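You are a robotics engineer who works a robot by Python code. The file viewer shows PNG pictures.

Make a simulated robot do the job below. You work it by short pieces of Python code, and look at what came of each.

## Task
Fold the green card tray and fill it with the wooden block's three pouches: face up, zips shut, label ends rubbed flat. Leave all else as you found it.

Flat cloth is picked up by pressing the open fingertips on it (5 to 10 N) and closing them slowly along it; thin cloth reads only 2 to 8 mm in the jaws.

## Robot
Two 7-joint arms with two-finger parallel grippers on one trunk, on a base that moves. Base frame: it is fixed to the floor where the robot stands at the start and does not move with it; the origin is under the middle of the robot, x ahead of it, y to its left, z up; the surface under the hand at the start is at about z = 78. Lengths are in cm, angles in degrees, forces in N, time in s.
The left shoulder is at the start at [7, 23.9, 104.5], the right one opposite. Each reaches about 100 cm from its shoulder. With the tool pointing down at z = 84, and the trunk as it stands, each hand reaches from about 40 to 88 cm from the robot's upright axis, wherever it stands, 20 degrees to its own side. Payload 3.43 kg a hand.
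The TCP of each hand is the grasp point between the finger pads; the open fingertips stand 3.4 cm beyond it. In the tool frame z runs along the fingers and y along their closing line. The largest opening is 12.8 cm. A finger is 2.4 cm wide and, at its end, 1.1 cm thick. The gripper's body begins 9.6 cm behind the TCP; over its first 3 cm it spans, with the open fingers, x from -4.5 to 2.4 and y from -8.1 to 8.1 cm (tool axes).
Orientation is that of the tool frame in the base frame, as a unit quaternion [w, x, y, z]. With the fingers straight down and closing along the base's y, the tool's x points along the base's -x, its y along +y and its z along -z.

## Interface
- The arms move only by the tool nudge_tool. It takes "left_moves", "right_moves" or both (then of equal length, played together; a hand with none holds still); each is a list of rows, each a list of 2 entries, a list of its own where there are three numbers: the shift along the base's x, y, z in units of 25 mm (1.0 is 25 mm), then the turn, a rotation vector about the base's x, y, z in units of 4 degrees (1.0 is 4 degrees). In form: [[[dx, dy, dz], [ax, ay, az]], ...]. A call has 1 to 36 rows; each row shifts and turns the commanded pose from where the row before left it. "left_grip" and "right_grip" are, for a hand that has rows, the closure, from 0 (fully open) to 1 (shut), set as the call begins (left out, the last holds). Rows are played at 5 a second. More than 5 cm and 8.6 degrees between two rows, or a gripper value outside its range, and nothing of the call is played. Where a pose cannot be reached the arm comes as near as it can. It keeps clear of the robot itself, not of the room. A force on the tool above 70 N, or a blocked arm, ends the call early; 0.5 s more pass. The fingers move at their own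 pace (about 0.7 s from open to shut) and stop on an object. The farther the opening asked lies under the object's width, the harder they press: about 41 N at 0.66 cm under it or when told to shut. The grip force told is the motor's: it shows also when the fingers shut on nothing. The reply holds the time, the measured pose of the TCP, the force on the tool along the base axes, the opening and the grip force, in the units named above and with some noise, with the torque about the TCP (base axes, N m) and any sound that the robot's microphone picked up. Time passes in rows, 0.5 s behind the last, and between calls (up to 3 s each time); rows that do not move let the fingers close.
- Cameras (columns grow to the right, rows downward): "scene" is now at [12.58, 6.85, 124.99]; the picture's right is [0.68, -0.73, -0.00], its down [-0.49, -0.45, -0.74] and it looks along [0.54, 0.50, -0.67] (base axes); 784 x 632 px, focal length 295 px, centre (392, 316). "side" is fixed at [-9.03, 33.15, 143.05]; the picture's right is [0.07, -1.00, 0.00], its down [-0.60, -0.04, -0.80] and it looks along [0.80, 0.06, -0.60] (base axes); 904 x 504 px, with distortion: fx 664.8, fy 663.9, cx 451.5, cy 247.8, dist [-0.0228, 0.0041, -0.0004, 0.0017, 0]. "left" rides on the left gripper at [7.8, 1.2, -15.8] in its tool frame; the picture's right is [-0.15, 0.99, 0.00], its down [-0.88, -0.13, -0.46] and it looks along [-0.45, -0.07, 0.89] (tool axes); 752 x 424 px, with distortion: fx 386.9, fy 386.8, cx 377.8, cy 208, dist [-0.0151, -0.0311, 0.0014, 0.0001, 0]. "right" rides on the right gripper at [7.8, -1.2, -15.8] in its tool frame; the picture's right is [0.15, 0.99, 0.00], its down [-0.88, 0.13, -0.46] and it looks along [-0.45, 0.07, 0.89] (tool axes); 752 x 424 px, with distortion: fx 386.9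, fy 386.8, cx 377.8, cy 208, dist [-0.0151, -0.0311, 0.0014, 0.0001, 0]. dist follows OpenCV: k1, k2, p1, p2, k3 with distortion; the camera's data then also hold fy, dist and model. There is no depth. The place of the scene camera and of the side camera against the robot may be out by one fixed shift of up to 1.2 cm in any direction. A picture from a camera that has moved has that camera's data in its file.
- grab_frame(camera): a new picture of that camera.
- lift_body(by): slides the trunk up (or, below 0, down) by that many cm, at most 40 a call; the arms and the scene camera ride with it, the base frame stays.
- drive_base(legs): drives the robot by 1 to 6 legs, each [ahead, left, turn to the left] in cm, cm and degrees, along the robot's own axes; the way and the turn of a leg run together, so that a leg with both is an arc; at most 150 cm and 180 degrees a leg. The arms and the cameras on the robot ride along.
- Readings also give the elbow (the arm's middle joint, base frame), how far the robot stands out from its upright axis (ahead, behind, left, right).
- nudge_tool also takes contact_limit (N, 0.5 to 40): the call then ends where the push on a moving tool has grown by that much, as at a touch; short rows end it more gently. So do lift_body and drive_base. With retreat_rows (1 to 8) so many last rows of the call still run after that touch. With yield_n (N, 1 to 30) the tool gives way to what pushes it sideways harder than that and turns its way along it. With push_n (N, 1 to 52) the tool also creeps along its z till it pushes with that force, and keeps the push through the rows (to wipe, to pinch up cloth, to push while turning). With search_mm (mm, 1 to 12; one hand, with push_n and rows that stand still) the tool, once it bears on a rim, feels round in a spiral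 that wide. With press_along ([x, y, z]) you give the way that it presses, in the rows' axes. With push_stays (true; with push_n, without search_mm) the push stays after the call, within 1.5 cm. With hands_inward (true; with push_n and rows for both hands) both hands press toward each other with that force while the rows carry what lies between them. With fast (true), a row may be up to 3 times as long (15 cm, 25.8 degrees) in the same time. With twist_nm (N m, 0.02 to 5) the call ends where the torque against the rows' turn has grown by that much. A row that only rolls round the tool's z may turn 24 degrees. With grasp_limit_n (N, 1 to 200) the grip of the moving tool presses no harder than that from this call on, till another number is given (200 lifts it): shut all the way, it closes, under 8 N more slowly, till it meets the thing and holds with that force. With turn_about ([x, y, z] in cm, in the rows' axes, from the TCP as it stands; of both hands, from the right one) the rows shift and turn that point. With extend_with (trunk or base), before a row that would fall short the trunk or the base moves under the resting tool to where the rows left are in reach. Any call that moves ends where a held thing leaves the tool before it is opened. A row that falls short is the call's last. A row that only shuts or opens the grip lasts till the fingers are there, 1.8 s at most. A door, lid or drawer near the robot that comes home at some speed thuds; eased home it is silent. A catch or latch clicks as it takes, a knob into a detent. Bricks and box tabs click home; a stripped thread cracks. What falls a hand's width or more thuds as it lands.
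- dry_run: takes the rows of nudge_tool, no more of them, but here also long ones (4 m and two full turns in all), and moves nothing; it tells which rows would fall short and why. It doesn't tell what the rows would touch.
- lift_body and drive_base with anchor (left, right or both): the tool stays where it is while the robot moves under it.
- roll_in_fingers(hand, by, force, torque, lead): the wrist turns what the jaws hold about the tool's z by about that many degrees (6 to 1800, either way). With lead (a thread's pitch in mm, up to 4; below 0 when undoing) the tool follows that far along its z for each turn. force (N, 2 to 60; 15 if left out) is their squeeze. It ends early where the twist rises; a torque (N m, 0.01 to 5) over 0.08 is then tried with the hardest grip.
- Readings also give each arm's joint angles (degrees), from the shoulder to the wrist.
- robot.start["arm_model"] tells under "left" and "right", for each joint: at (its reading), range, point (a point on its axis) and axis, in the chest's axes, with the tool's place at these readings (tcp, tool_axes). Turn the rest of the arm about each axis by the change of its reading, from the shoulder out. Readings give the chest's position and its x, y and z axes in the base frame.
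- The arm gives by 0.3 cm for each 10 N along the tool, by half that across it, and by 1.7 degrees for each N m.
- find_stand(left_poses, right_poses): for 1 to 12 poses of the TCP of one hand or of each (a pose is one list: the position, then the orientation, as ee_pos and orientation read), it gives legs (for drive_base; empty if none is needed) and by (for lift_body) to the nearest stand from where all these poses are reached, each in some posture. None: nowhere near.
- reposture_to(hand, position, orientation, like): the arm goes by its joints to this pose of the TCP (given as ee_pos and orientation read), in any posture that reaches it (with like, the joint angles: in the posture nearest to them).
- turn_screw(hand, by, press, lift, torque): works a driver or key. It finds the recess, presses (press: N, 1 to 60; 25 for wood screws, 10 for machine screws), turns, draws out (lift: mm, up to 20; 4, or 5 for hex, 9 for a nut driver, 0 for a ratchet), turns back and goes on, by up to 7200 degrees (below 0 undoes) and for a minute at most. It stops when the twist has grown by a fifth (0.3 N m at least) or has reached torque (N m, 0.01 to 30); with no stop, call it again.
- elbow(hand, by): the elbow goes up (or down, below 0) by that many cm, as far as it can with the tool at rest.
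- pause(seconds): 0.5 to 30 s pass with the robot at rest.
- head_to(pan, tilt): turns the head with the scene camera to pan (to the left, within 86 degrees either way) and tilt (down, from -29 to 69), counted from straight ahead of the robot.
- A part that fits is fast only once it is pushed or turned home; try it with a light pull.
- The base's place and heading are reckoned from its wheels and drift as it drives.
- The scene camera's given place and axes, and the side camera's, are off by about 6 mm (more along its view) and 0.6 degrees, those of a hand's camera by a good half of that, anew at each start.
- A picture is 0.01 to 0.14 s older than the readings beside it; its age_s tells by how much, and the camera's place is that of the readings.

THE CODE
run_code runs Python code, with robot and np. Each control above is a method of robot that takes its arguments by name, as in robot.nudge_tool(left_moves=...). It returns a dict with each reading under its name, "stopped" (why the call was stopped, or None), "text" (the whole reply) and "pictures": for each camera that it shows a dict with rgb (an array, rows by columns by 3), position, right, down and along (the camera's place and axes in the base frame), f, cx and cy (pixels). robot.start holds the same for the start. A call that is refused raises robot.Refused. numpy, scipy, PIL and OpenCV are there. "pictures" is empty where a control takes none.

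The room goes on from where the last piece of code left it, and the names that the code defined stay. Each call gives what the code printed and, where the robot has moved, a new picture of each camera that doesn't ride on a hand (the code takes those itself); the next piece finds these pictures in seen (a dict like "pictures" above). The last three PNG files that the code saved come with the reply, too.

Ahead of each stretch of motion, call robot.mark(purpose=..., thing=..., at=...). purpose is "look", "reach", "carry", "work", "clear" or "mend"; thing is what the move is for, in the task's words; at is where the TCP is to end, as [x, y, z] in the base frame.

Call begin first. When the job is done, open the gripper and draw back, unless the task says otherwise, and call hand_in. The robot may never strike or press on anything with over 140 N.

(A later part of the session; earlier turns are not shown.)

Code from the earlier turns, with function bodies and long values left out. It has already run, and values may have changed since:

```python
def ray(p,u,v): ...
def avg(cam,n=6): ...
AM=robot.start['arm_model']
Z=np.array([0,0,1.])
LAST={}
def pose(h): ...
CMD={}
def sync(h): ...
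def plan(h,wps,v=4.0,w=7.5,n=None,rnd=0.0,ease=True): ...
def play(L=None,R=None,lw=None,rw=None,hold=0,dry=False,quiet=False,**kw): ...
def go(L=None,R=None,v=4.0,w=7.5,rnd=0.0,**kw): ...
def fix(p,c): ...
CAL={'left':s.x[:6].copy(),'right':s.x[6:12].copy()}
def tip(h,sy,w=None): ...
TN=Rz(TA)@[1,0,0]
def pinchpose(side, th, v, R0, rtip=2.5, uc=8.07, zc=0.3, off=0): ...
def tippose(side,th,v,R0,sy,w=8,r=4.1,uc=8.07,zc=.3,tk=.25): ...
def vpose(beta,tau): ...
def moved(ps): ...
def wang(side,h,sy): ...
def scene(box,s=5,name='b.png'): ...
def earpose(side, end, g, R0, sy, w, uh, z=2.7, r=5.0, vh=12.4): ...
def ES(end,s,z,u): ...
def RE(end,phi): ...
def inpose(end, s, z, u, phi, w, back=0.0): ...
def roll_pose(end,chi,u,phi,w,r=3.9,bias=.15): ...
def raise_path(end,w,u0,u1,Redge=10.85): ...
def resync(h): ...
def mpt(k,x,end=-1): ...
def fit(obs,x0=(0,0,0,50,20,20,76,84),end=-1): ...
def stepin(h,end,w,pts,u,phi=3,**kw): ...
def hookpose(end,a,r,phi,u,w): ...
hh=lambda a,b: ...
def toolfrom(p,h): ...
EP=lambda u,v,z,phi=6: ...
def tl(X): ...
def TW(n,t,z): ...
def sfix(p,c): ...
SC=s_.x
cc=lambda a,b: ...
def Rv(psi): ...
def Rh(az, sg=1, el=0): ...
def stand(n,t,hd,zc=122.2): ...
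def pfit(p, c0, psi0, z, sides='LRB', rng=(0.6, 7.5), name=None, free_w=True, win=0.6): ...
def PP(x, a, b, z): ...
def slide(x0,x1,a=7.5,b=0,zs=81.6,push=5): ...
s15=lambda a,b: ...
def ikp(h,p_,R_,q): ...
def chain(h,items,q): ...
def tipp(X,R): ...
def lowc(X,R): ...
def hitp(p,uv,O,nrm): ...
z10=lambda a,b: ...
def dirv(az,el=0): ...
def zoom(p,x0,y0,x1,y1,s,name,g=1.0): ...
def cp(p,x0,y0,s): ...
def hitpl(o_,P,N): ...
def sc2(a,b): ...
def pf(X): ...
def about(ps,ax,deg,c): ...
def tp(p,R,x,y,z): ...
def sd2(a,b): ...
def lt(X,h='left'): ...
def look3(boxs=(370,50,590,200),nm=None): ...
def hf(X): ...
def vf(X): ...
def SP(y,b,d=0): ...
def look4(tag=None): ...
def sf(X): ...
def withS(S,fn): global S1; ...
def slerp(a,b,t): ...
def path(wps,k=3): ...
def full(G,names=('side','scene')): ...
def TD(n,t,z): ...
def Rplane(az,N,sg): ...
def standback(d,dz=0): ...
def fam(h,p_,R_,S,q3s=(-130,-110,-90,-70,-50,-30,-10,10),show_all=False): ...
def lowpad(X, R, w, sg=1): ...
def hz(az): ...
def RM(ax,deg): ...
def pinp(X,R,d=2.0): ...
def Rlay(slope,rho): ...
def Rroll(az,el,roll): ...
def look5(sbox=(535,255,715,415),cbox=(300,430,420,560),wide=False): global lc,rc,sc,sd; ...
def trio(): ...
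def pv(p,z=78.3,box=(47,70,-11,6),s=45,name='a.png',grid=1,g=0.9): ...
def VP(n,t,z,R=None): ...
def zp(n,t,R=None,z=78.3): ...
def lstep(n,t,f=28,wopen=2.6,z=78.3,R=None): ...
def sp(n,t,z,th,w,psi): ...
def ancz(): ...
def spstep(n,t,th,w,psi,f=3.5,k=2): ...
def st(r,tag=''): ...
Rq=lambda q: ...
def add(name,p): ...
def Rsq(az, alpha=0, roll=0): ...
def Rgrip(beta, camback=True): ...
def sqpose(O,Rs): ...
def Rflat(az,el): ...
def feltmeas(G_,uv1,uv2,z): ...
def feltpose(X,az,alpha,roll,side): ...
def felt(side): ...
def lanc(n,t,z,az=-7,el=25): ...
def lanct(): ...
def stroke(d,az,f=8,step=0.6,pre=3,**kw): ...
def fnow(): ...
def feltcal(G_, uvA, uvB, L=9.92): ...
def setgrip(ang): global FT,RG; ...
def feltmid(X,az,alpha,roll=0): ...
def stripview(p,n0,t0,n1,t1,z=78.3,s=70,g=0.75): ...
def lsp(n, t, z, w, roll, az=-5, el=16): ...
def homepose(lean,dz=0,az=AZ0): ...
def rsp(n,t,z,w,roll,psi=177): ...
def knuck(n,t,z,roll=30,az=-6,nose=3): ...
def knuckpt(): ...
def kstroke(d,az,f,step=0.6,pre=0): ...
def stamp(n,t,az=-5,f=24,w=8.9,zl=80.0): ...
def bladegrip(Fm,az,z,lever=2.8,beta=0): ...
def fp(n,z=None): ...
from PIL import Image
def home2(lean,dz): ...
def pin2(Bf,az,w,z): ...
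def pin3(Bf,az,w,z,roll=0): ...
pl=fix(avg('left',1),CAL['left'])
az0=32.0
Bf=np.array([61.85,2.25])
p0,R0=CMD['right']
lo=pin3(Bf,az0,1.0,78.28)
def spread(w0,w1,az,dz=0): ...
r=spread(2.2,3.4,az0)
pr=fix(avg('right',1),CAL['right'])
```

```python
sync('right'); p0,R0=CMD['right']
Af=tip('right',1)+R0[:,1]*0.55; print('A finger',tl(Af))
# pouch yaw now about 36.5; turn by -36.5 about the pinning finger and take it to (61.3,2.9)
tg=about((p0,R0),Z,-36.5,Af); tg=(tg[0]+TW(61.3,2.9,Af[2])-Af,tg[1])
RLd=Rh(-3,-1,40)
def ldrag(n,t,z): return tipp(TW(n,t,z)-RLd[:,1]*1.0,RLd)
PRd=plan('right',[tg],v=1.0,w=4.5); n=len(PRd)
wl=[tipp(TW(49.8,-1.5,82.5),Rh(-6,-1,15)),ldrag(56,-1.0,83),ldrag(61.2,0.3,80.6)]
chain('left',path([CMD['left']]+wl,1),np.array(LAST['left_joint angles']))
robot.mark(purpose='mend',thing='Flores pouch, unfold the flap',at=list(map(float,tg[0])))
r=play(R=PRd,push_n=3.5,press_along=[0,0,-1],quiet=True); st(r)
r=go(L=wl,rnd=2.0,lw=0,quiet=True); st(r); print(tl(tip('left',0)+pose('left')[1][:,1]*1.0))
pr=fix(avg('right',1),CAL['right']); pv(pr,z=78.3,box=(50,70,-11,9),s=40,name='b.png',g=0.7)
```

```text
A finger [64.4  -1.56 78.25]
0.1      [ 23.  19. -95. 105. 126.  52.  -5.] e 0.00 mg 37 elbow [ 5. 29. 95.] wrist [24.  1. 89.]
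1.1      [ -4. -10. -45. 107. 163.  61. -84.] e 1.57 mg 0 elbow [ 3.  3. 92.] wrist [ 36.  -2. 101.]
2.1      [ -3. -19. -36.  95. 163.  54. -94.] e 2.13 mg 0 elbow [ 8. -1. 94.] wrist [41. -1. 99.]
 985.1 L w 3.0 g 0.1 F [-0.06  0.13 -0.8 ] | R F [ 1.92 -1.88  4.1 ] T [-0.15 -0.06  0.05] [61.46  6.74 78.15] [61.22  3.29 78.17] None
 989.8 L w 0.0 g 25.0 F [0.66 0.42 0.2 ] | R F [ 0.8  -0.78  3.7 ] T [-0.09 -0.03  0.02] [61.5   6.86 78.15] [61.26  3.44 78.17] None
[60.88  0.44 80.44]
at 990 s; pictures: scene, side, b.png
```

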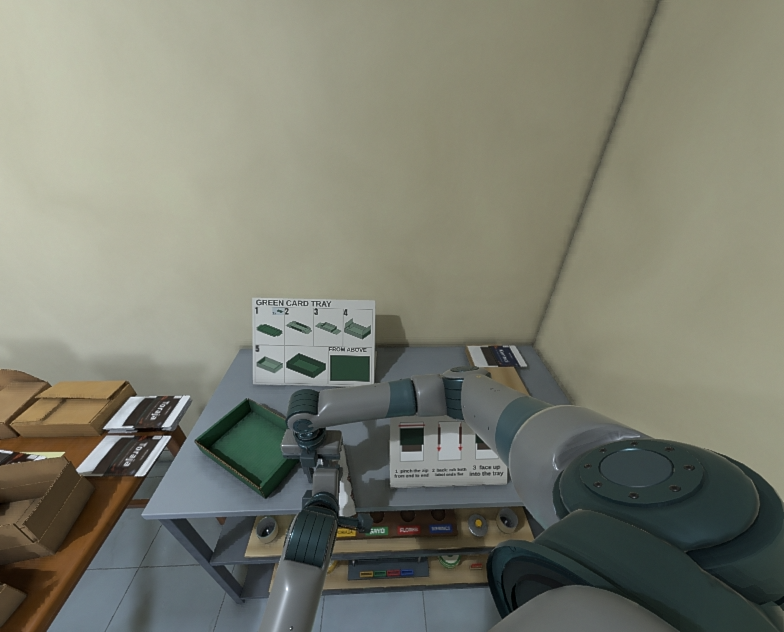

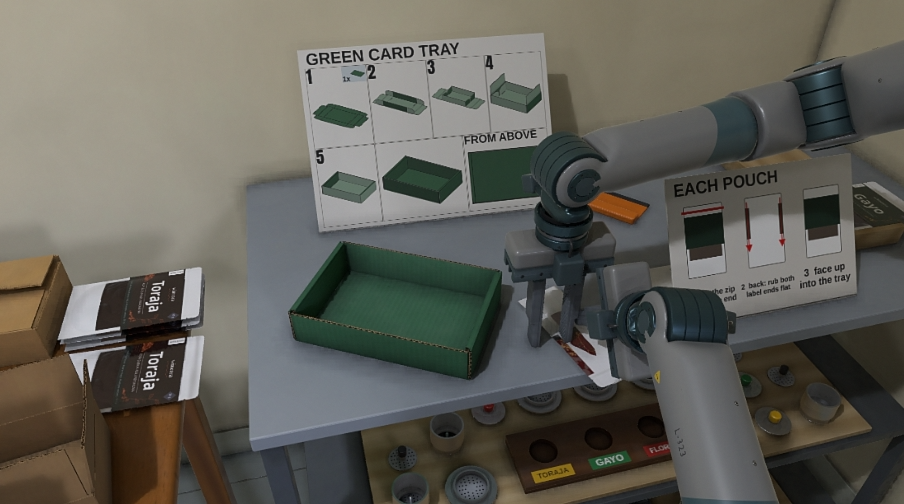

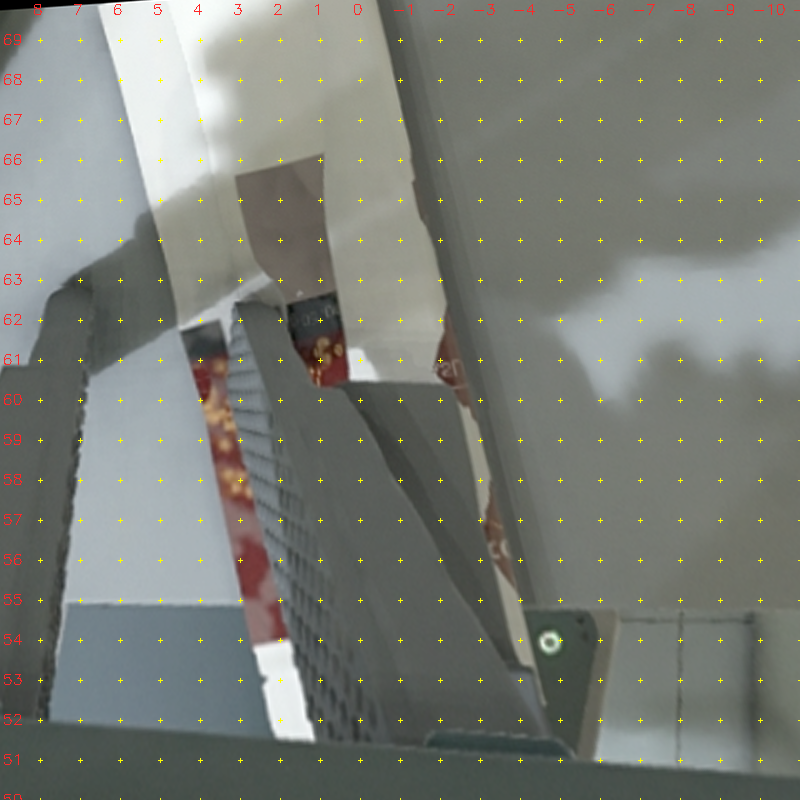

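```python
print(LAST['left_joint angles'], LAST['left_elbow'], LAST['chest position']); print(np.array(AM['left']['range']).T)
sync('left'); pL,RL=CMD['left']; print(tl(RL[:,2]),tl(RL[:,1]),tl(RL[:,0]))
RL2=RM(hz(0),-9)@Rh(-3,-1,38); print('x axis',tl(RL2[:,0]))
def ldrag(n,t,z,R_): return tipp(TW(n,t,z)-R_[:,1]*1.0+R_[:,0]*1.2,R_)   # left end of the lower fingertip edge at (n,t,z)
a0=ldrag(60.2,2.1,79.0,RL2); a1=ldrag(62.5,-8.0,78.3,RL2)
play(L=plan('left',[a0,a1],v=1.0),dry=True)
```

```text
[5.9, -7.1, -47.7, 97.3, -10.2, -57.4, 102.0] [5.26, 10.86, 92.2] [10.27, -9.48, 134.03]
[[ -66.  -23. -147.    2. -164. -115. -172.]
 [ 170.  147.  147.  144.  164.  115.  172.]]
[ 0.76 -0.03 -0.65] [-0.65  0.03 -0.76] [-0.05 -1.   -0.  ]
x axis [-0.05 -0.99  0.16]
every row is in reach
at 990 s; pictures: scene, side
```

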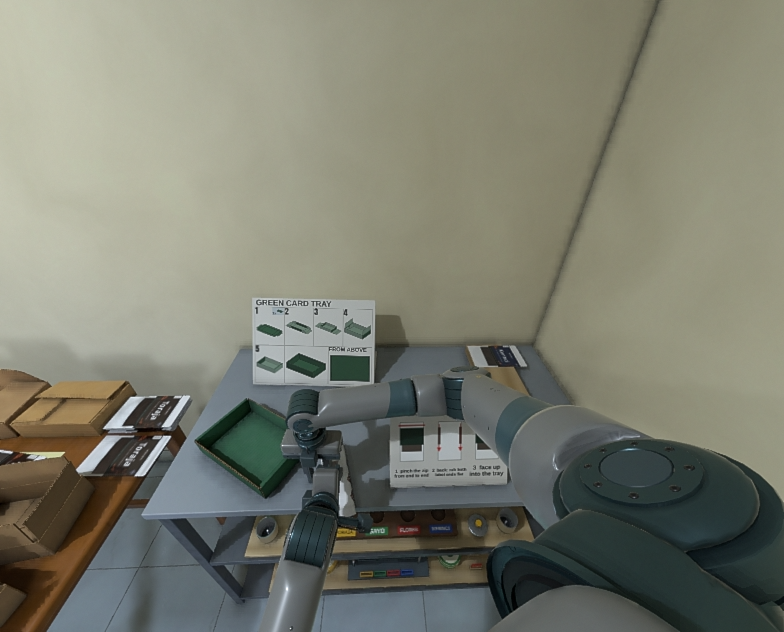

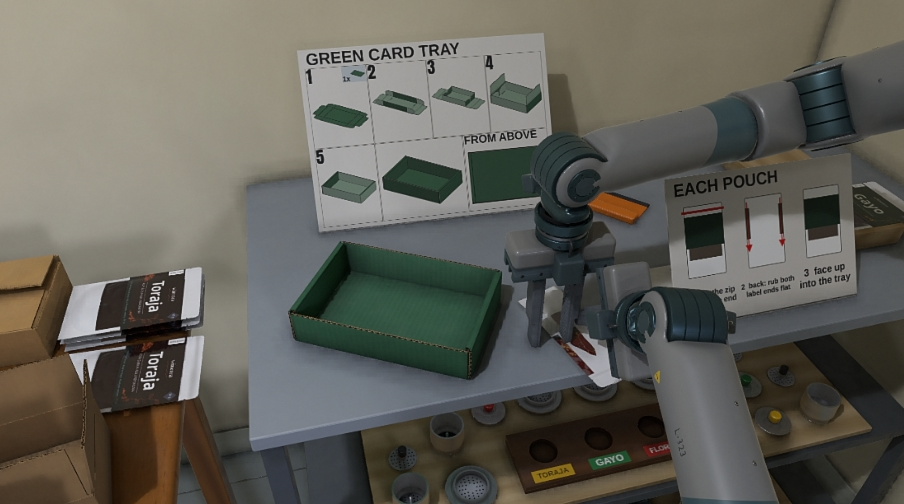

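```python
a0=ldrag(59.6,1.7,78.75,RL2)
robot.mark(purpose='mend',thing='Flores pouch, unfold the flap',at=list(map(float,a0[0]+hz(-80)*9)))
r=play(L=plan('left',[(a0[0]+Z*1.0,RL2),a0],n=4),quiet=True); st(r); pL,RL=pose('left'); print(tl(tip('left',0)+RL[:,1]*1.0-RL[:,0]*1.2))
r=play(L=[a0]*4+[(a0[0]+hz(-77)*0.6*(i+1),RL2) for i in range(8)],push_n=2.2,press_along=[0,0,-1],quiet=True); st(r); pL,RL=pose('left'); print(tl(tip('left',0)+RL[:,1]*1.0-RL[:,0]*1.2))
pr=fix(avg('right',1),CAL['right']); pv(pr,z=78.3,box=(50,70,-11,9),s=40,name='b.png',g=0.7)
```

```text
991.2 L w 0.0 g 24.2 F [-0.32 -0.   -0.1 ] | R F [-0.26  0.5   4.1 ] T [-0.07 -0.05  0.  ] [61.48  6.9  78.16] [61.24  3.52 78.18] None
[59.69  1.66 78.88]
 994.2 L w 0.0 g 24.4 F [-0.27  1.45  2.5 ] | R F [-0.14 -1.74  5.  ] T [-0.17 -0.07 -0.03] [61.46  6.83 78.15] [61.23  3.42 78.17] None
[60.93 -2.94 78.22]
at 995 s; pictures: scene, side, b.png
```

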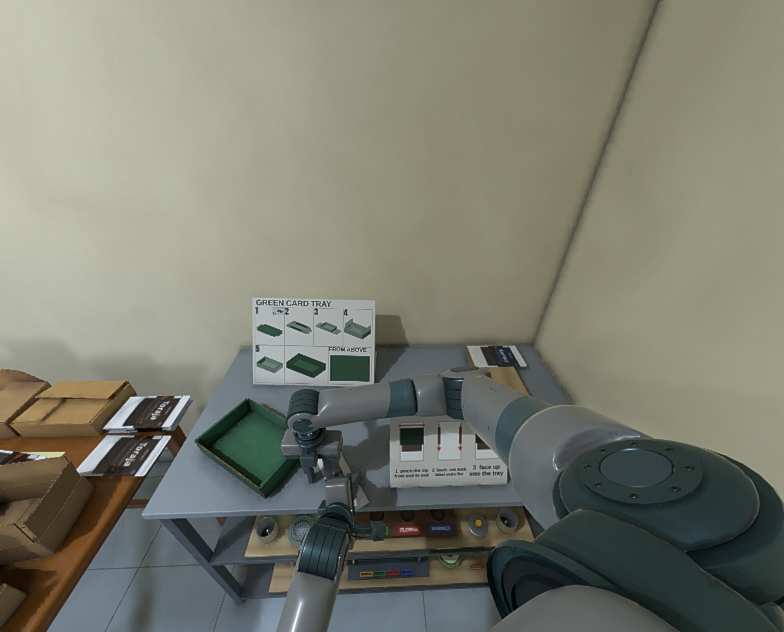

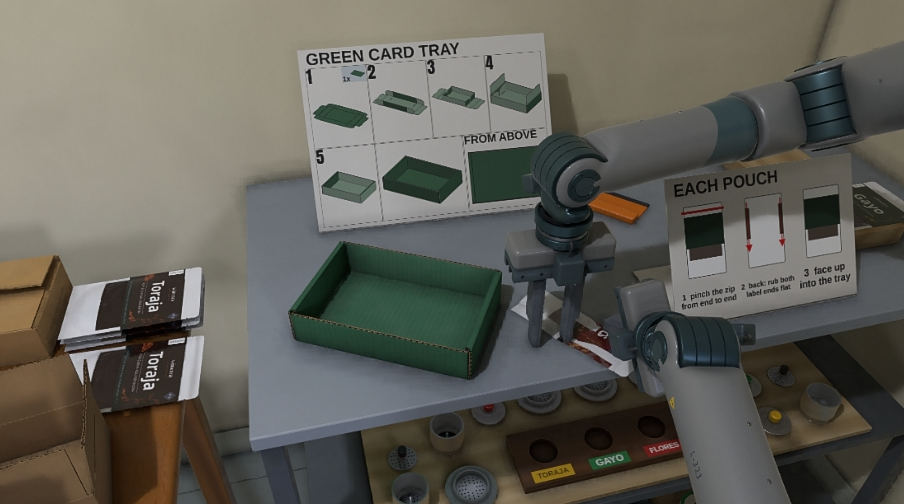

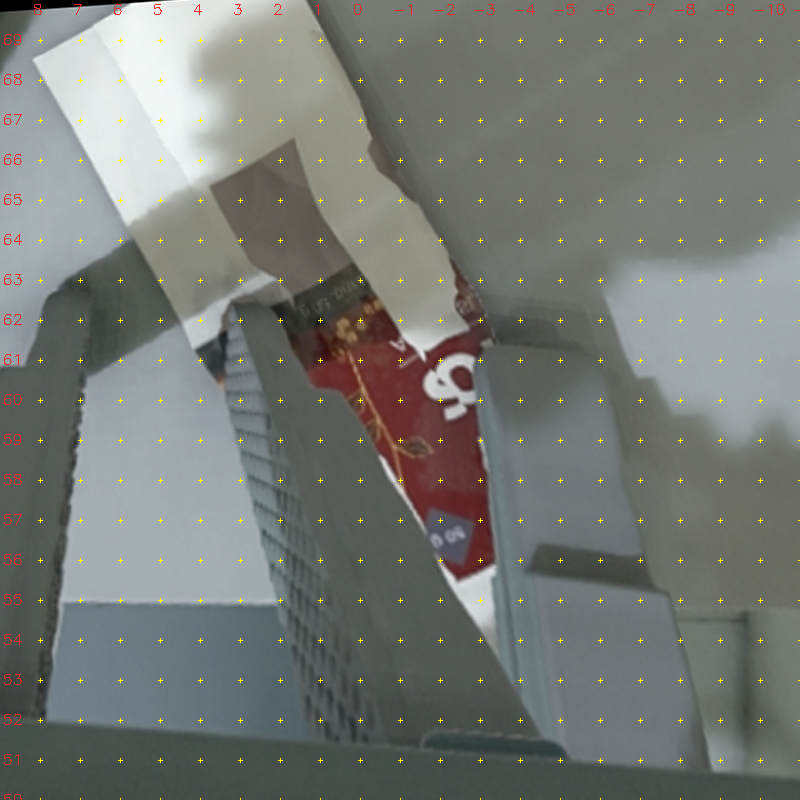

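```python
sync('left'); sync('right'); pL,RL=CMD['left']; p0,R0=CMD['right']
RP2=Rh(12,-1)
wl=[(pL+Z*2.5+TD(-1,0,0),RL),tipp(TW(50,-1,83.5),Rh(5,-1,18)),tipp(TW(46.0,0.6,78.3),RP2)]
chain('left',path([CMD['left']]+wl,2),np.array(LAST['left_joint angles']))
PL=plan('left',wl,rnd=1.5); play(L=PL,dry=True); print(len(PL))
```

```text
0.1      [ 10.  -3. -57.  95.  -7. -51. 119.] e 0.00 mg 19 elbow [ 9. 13. 92.] wrist [40. -0. 97.]
0.2      [ 10.  -2. -58.  98.  -7. -54. 120.] e 0.00 mg 20 elbow [ 9. 13. 92.] wrist [39. -0. 98.]
1.1      [ -1.   2. -57. 104. -26. -45. 123.] e 0.00 mg 24 elbow [ 0. 11. 91.] wrist [31. -2. 95.]
1.2      [-14.   2. -51. 107. -48. -30. 131.] e 0.00 mg 24 elbow [-8.  6. 92.] wrist [24. -3. 92.]
2.1      [-18.   2. -48.  98. -90. -22. 171.] e 0.54 mg 0 elbow [-10.   4.  92.] wrist [22. -4. 86.]
2.2      [-17.   5. -51.  98. -90. -28. 171.] e 6.40 mg 0 elbow [-11.   6.  92.] wrist [21. -4. 85.]
left hand would fall short: row 7, 8 (row 7: joint 7 at its end (1 is at the shoulder); short by 2.6 cm and 7.0 degrees; another posture of the arm reaches the last pose; with extend_with the robot looks for a place from which the rows are in reach)
8
at 995 s; pictures: scene, side
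```

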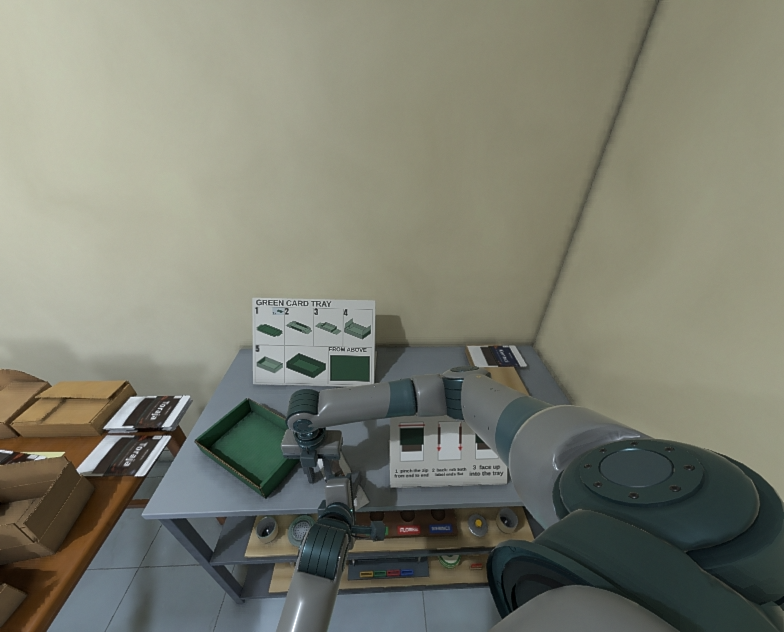

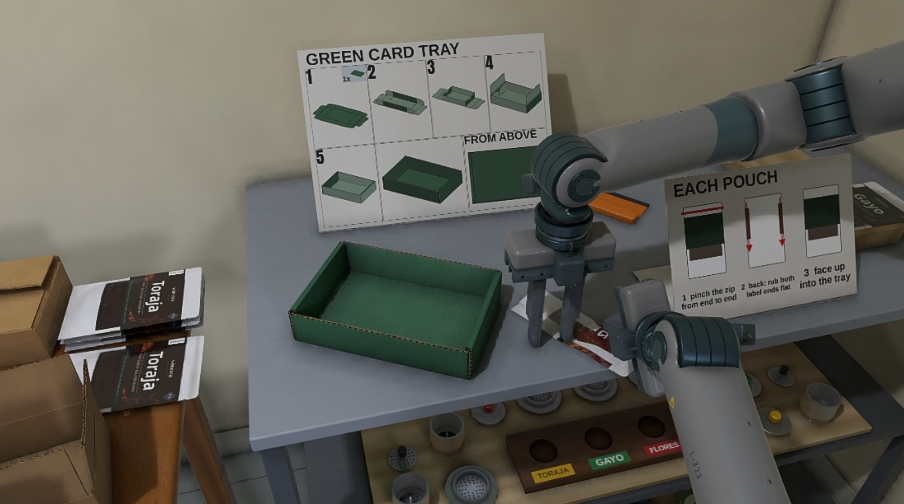

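```python
RP2=Rh(12,1)
wl=[(pL+Z*2.5+TD(-1,0,0),RL),tipp(TW(50,-1,83.5),RM(Rh(3,-1,22)[:,2],-40)@Rh(3,-1,22)),tipp(TW(46.5,0,81),Rflat(8,8)),tipp(TW(46.0,0.6,78.3),RP2)]
chain('left',path([CMD['left']]+wl,2),np.array(LAST['left_joint angles']))
PL=plan('left',wl,w=8.3,rnd=1.5); play(L=PL,dry=True); print(len(PL))
```

```text
0.1      [ 10.  -3. -57.  95.  -7. -51. 119.] e 0.00 mg 19 elbow [ 9. 13. 92.] wrist [40. -0. 97.]
0.2      [ 10.  -2. -58.  98.  -7. -54. 120.] e 0.00 mg 20 elbow [ 9. 13. 92.] wrist [39. -0. 98.]
1.1      [ -5.  -1. -50. 105. -17. -43. 130.] e 0.00 mg 21 elbow [-1.  7. 91.] wrist [32. -1. 96.]
1.2      [-19.  -2. -43. 109. -29. -30. 146.] e 0.00 mg 20 elbow [-9.  1. 93.] wrist [25. -2. 94.]
2.1      [-27.  -7. -34. 104. -16. -10. 152.] e 0.01 mg 15 elbow [-11.  -4.  95.] wrist [22. -2. 89.]
2.2      [-29.  -7. -32.  98.  16.   7. 144.] e 0.01 mg 15 elbow [-12.  -5.  95.] wrist [20. -4. 85.]
3.1      [-12.   8. -58.  91.  70.  34. 153.] e 0.00 mg 18 elbow [-10.  10.  92.] wrist [20. -4. 81.]
3.2      [-17.   5. -51.  98.  90.  28. 171.] e 6.40 mg 0 elbow [-11.   6.  92.] wrist [21. -4. 85.]
left hand would fall short: row 10, 11, 12, 13, 14, 15, 16, 17, 18, 19, 20, 21, 22, 23, 24 (row 10: the arm would meet the robot's body; short by 0.7 cm and 8.0 degrees; another posture of the arm reaches the last pose; with extend_with the robot looks for a place from which the rows are in reach)
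24
at 995 s; pictures: scene, side
```

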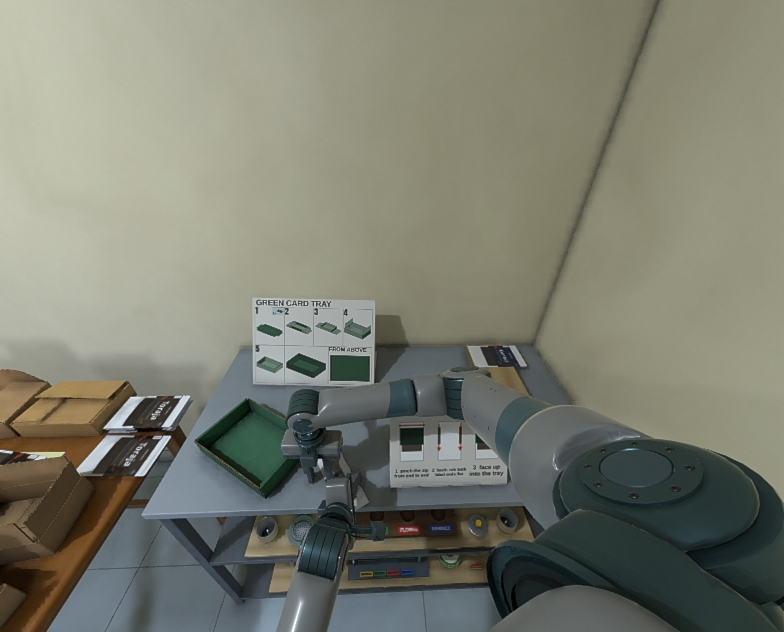

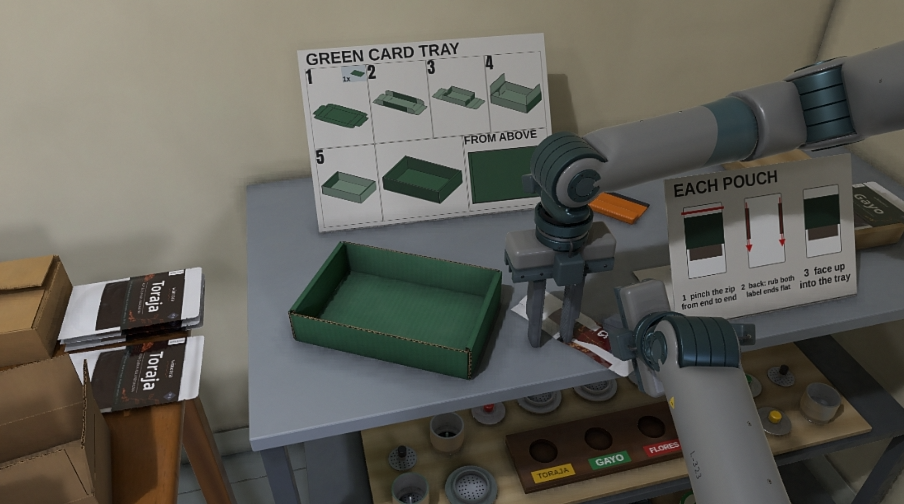

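```python
RP2=Rh(-6,-1)
for azm,elm in ((-25,20),(-35,20),(-20,12)):
    wl=[(pL+Z*2.5+TD(-1,0,0),RL),tipp(TW(50,1,84),Rh(azm,-1,elm)),tipp(TW(47,2,80),Rh(azm,-1,0)),tipp(TW(46.5,2.0,78.3),RP2)]
    chain('left',path([CMD['left']]+wl,2),np.array(LAST['left_joint angles']))
    PL=plan('left',wl,w=7,rnd=1.5); play(L=PL,dry=True); print(len(PL))
```

```text
0.1      [ 10.  -3. -57.  95.  -7. -51. 119.] e 0.00 mg 19 elbow [ 9. 13. 92.] wrist [40. -0. 97.]
0.2      [ 10.  -2. -58.  98.  -7. -54. 120.] e 0.00 mg 20 elbow [ 9. 13. 92.] wrist [39. -0. 98.]
1.1      [ 11.  12. -62. 106.  -2. -41. 116.] e 0.00 mg 34 elbow [ 3. 22. 93.] wrist [33.  5. 96.]
1.2      [ 13.  25. -67. 110.   0. -24. 113.] e 0.00 mg 33 elbow [-2. 30. 95.] wrist [27. 12. 93.]
2.1      [  5.  24. -61. 101.  -3.  -3. 110.] e 0.00 mg 42 elbow [-6. 26. 94.] wrist [24. 13. 87.]
2.2      [  1.  21. -57.  90.  -4.  18. 106.] e 0.00 mg 43 elbow [-7. 23. 93.] wrist [23. 13. 80.]
3.1      [ -9.  15. -47.  90.  -5.  17.  98.] e 0.00 mg 37 elbow [-10.  16.  92.] wrist [21.  9. 79.]
3.2      [-16.   7. -39.  88.  -6.  19.  91.] e 0.00 mg 29 elbow [-11.   8.  92.] wrist [20.  5. 78.]
every row is in reach
11
0.1      [ 10.  -3. -57.  95.  -7. -51. 119.] e 0.00 mg 19 elbow [ 9. 13. 92.] wrist [40. -0. 97.]
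0.2      [ 10.  -2. -58.  98.  -7. -54. 120.] e 0.00 mg 20 elbow [ 9. 13. 92.] wrist [39. -0. 98.]
1.1      [ 15.  15. -65. 105.   5. -38. 114.] e 0.00 mg 37 elbow [ 4. 25. 94.] wrist [33.  8. 95.]
1.2      [ 26.  29. -79. 107.  12. -16. 111.] e 0.00 mg 36 elbow [ 3. 36. 99.] wrist [29. 16. 93.]
2.1      [ 19.  29. -75.  98.   9.   3. 107.] e 0.00 mg 45 elbow [-1. 33. 97.] wrist [27. 17. 87.]
2.2      [ 14.  26. -73.  87.   8.  23. 104.] e 0.00 mg 48 elbow [-2. 31. 96.] wrist [25. 17. 80.]
3.1      [ -2.  20. -56.  89.   8.  18.  92.] e 0.00 mg 42 elbow [-8. 21. 93.] wrist [22. 11. 79.]
3.2      [-15.   9. -42.  88.   6.  19.  81.] e 0.00 mg 31 elbow [-11.  10.  92.] wrist [20.  5. 78.]
every row is in reach
14
0.1      [ 10.  -3. -57.  95.  -7. -51. 119.] e 0.00 mg 19 elbow [ 9. 13. 92.] wrist [40. -0. 97.]
0.2      [ 10.  -2. -58.  98.  -7. -54. 120.] e 0.00 mg 20 elbow [ 9. 13. 92.] wrist [39. -0. 98.]
1.1      [  7.  11. -60. 105.  -9. -35. 118.] e 0.00 mg 33 elbow [ 1. 19. 92.] wrist [31.  5. 94.]
1.2      [  3.  21. -59. 106. -12. -13. 116.] e 0.00 mg 37 elbow [-5. 24. 93.] wrist [25. 10. 90.]
2.1      [ -2.  19. -54.  99. -14.   2. 113.] e 0.00 mg 41 elbow [-8. 21. 93.] wrist [23. 11. 85.]
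2.2      [ -6.  17. -49.  91. -14.  17. 110.] e 0.00 mg 39 elbow [-9. 19. 92.] wrist [22. 11. 80.]
3.1      [-12.  11. -42.  90. -15.  17. 104.] e 0.00 mg 33 elbow [-11.  13.  92.] wrist [20.  8. 79.]
3.2      [-18.   5. -36.  88. -15.  19.  99.] e 0.00 mg 27 elbow [-11.   7.  92.] wrist [20.  5. 78.]
every row is in reach
10
at 995 s; pictures: scene, side
```

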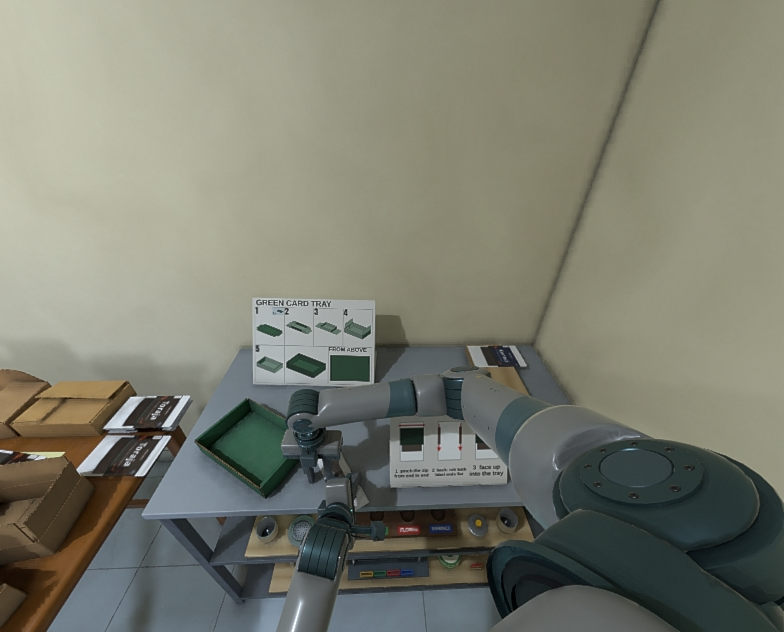

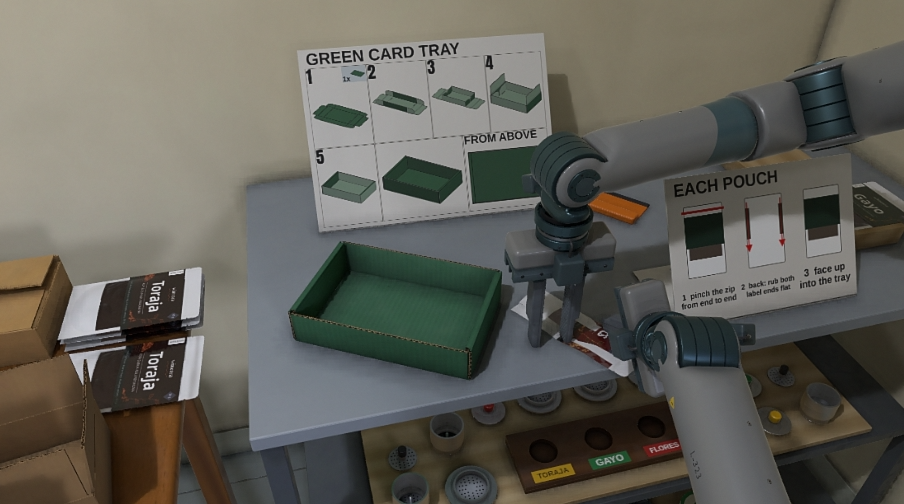

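```python
azm,elm=-25,20
wl=[(pL+Z*2.5+TD(-1,0,0),RL),tipp(TW(50,1,84),Rh(azm,-1,elm)),tipp(TW(47,2,80),Rh(azm,-1,0)),tipp(TW(47.0,3.0,78.3),RP2)]
robot.mark(purpose='mend',thing='Flores pouch, unfold the flap',at=list(map(float,wl[-1][0])))
r=play(L=plan('left',wl,w=7,rnd=1.5),lw=3.5,quiet=True); st(r); print(r['left_joint angles'],tl(tip('left',0)))
sync('right'); p0,R0=CMD['right']; Af=tip('right',1)+R0[:,1]*0.55
tg=about((p0,R0),Z,-32,Af); tg=(tg[0]+TW(60.3,2.6,Af[2])-Af,tg[1])
r=play(R=plan('right',[tg],v=1.0,w=4.5),push_n=4,press_along=[0,0,-1],quiet=True); st(r)
pr=fix(avg('right',1),CAL['right']); pv(pr,z=78.3,box=(46,68,-9,9),s=40,name='b.png',g=0.7)
pl=fix(avg('left',1),CAL['left']); Image.fromarray(np.rot90((255*(pl['rgb'][0:270,290:470]/255.)**0.7).astype(np.uint8),-1)).resize((1080,720),Image.LANCZOS).save('a.png')
```

```text
997.7 L w 3.49 g 0.0 F [ 0.22  0.35 -0.3 ] | R F [-0.12 -1.01  3.7 ] T [-0.07 -0.02 -0.02] [61.28  6.81 78.22] [61.04  3.4  78.24] None
[-12.9, 10.3, -44.2, 87.4, 11.0, 19.6, 77.8] [46.9   2.79 78.06]
 1000.0 L w 3.49 g 0.0 F [-0.44 -0.38  0.1 ] | R F [ 0.41 -0.03  3.1 ] T [-0.08 -0.04  0.03] [62.78  5.82 78.17] [60.79  3.06 78.19] None
at 1000 s; pictures: scene, side, b.png, a.png
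```

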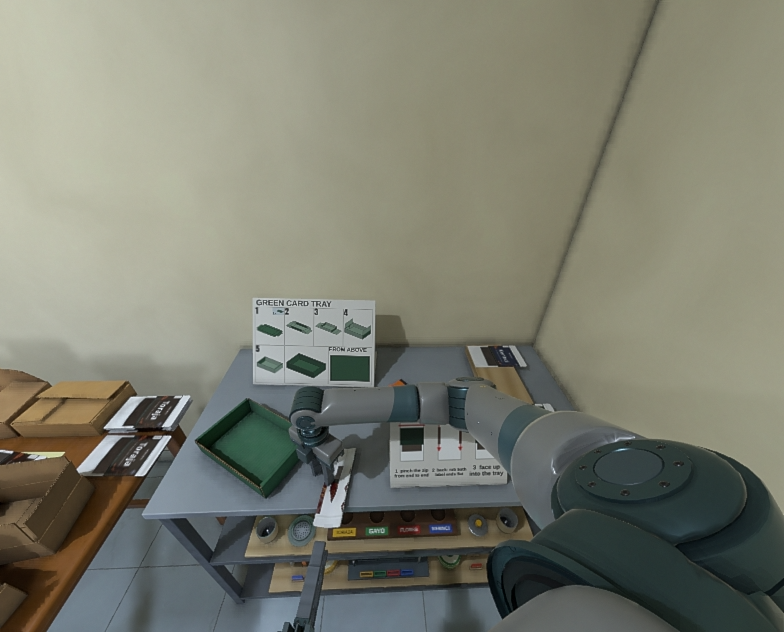

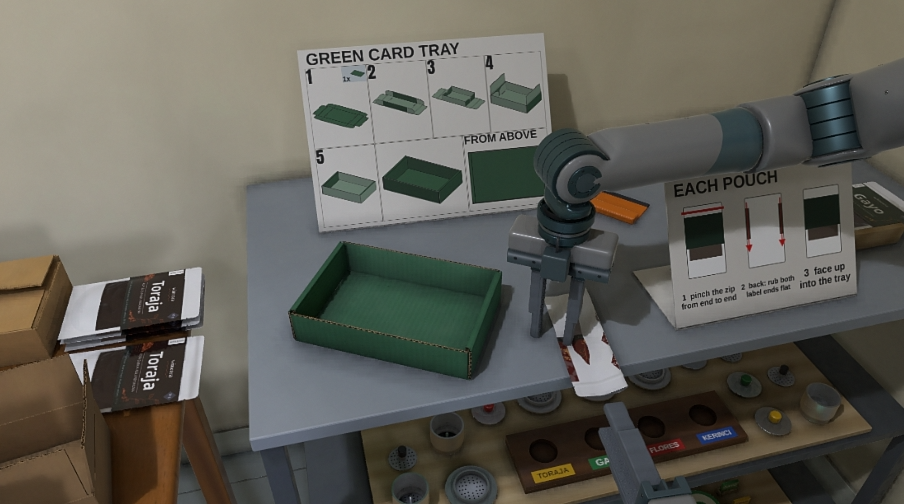

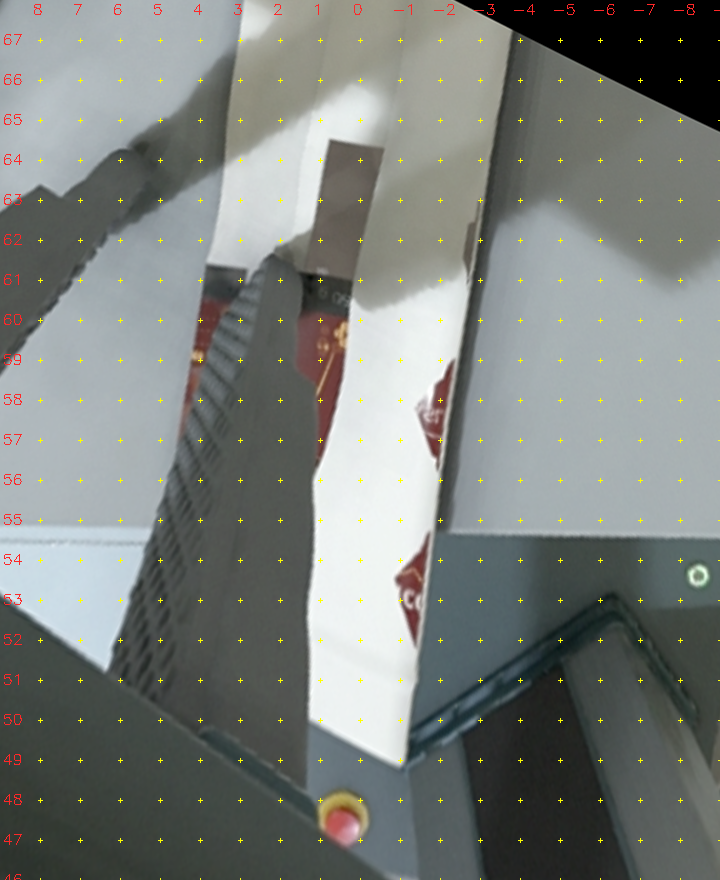

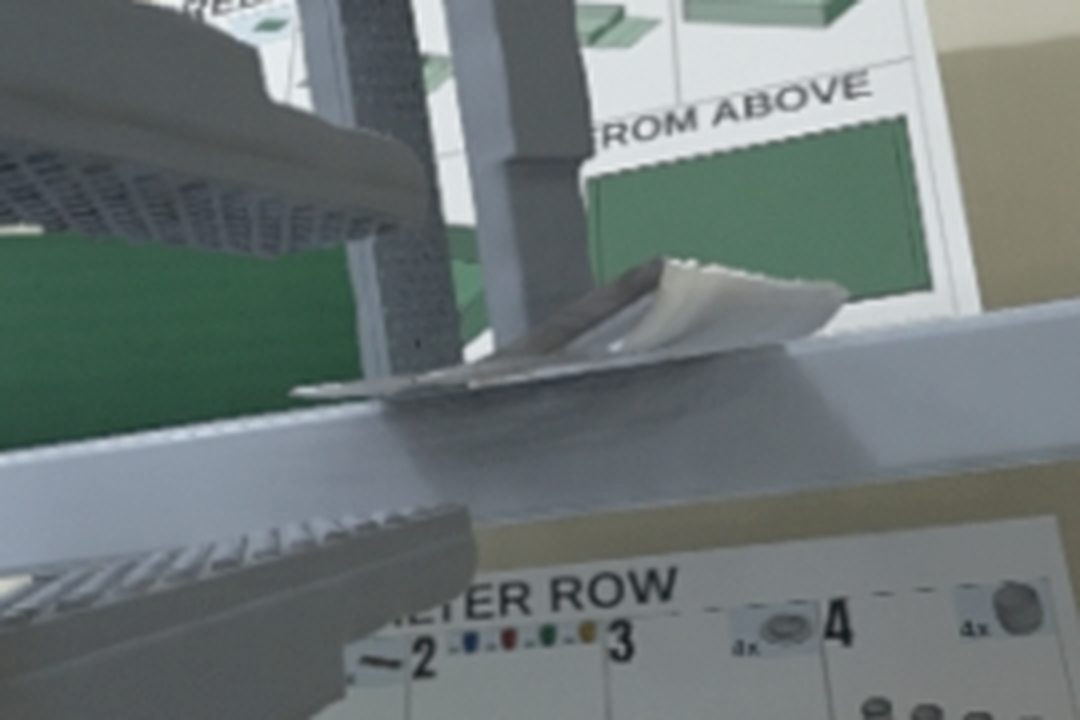

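```python
def hitn(p,u,v,n):
    o,d=ray(p,u,v); return tl(o+d*(n-o@TN)/(d@TN))
print(hitn(pl,388,196,51.0),hitn(pl,385,151.5,50.8),hitn(pl,290+260/4,269-662/4,50.0),hitn(pl,290+290/4,269-845/4,50.0))
ps_=sfix(seen['scene'],SC) if 'SC' in globals() else None
pv(ps_,z=78.3,box=(46,68,-9,9),s=36,name='a.png',g=0.8)
```

```text
[51.    5.37 78.59] [50.8   2.43 78.37] [50.   -0.73 79.64] [50.   -3.07 78.82]
at 1000 s; pictures: a.png
```

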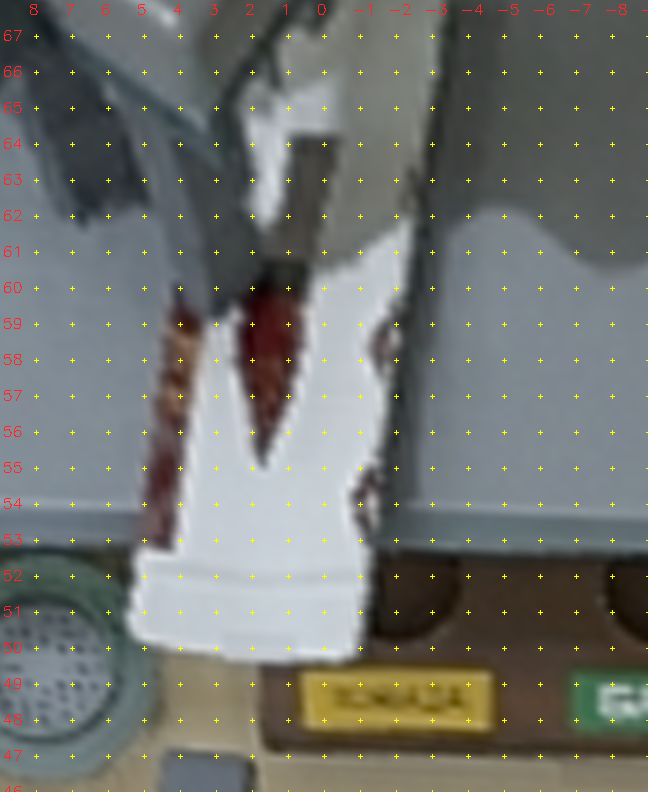

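```python
RP2=Rh(-8,-1)
Lp=tipp(TW(54.2,5.1,78.5),RP2)
robot.mark(purpose='mend',thing='Flores pouch, unfold the flap',at=list(map(float,Lp[0])))
r=play(L=plan('left',[tipp(TW(49.5,5.8,78.5),RP2),Lp],v=2.0,rnd=1.0),lw=2.6,quiet=True); st(r); print(tl(tip('left',0)))
r=play(L=[Lp]*3,lw=0,grasp_limit_n=30,quiet=True); st(r)
sync('right'); p0,R0=CMD['right']
Rup=tipp(TW(76,-4,92),Rv(180))
r=play(R=plan('right',[(p0+Z*5,R0),Rup],rnd=2.5),rw=6,quiet=True); st(r)
pr=fix(avg('right',1),CAL['right']); pv(pr,z=78.3,box=(46,74,-9,11),s=34,name='b.png',g=0.7)
```

```text
1001.9 L w 2.59 g 0.0 F [-0.03  0.22  0.3 ] | R F [0.46 1.11 3.3 ] T [-0.09  0.04 -0.01] [62.81  5.83 78.18] [60.79  3.08 78.2 ] None
[54.13  5.02 78.5 ]
 1003.6 L w 0.15 g 24.8 F [ 0.94  0.64 -0.2 ] | R F [-0.47 -0.48  2.8 ] T [-0.1   0.03  0.02] [62.82  5.84 78.18] [60.79  3.08 78.2 ] None
 1005.7 L w 0.15 g 24.6 F [0.28 0.22 0.5 ] | R F [ 0.04 -0.54 -0.2 ] T [ 0.01 -0.01  0.  ] [75.98 -1.03 91.8 ] [75.99 -7.04 91.82] None
at 1006 s; pictures: scene, side, b.png
```

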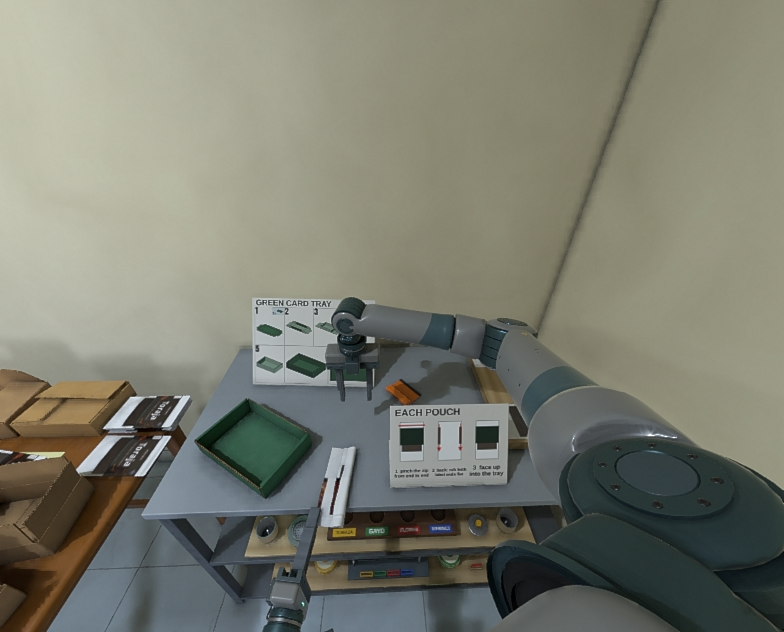

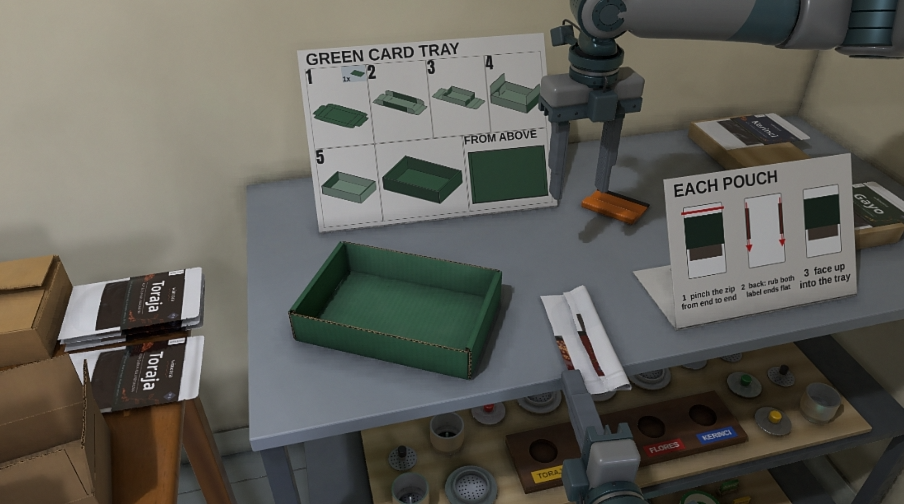

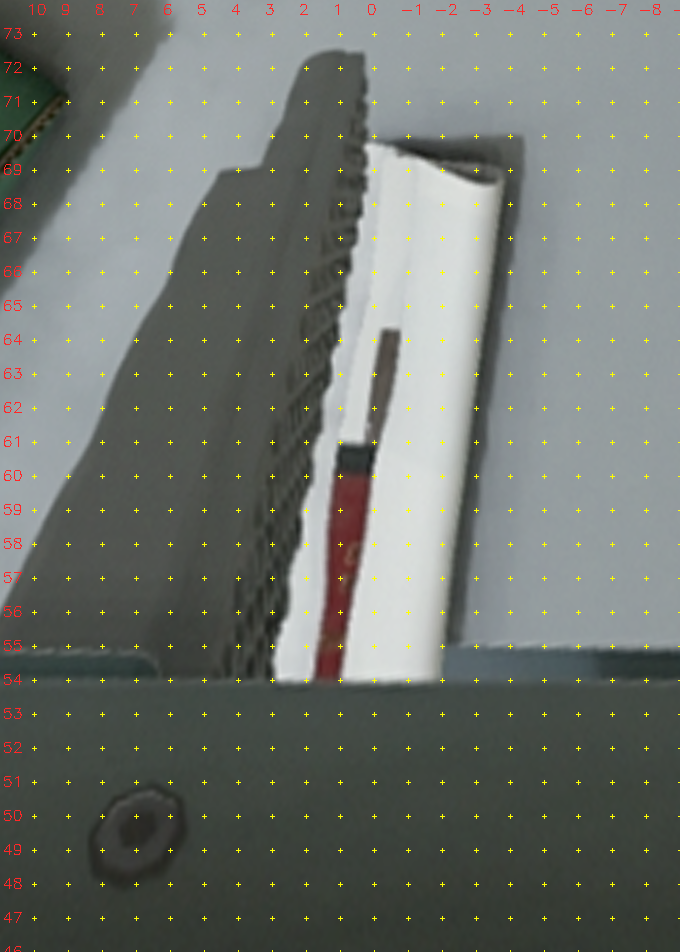

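```python
sync('left')
Rl=RM(RP2[:,2],40)@Rh(-8,-1,-5)
L1=tipp(TW(54.2,4.0,92),Rl)
PL=plan('left',[L1],v=2.5); play(L=PL,dry=True)
robot.mark(purpose='mend',thing='Flores pouch, unfold the flap',at=list(map(float,L1[0])))
r=play(L=PL,hold=2,quiet=True); st(r); print(r['left_joint angles'])
pl=fix(avg('left',1),CAL['left']); Image.fromarray(np.rot90((255*(pl['rgb']/255.)**0.7).astype(np.uint8),-1)).save('a.png')
pr=fix(avg('right',1),CAL['right']); Image.fromarray(pr['rgb']).save('b.png')
```

```text
every row is in reach
 1011.6 L w 0.15 g 24.2 F [ 0.82  0.58 -0.3 ] | R F [-0.26  0.19  0.  ] T [-0.03  0.04  0.02] [75.96 -1.02 91.77] [75.93 -7.03 91.79] None
[-4.6, 11.0, -44.8, 104.3, -4.2, 0.9, 58.3]
at 1013 s; pictures: scene, side, a.png, b.png
```

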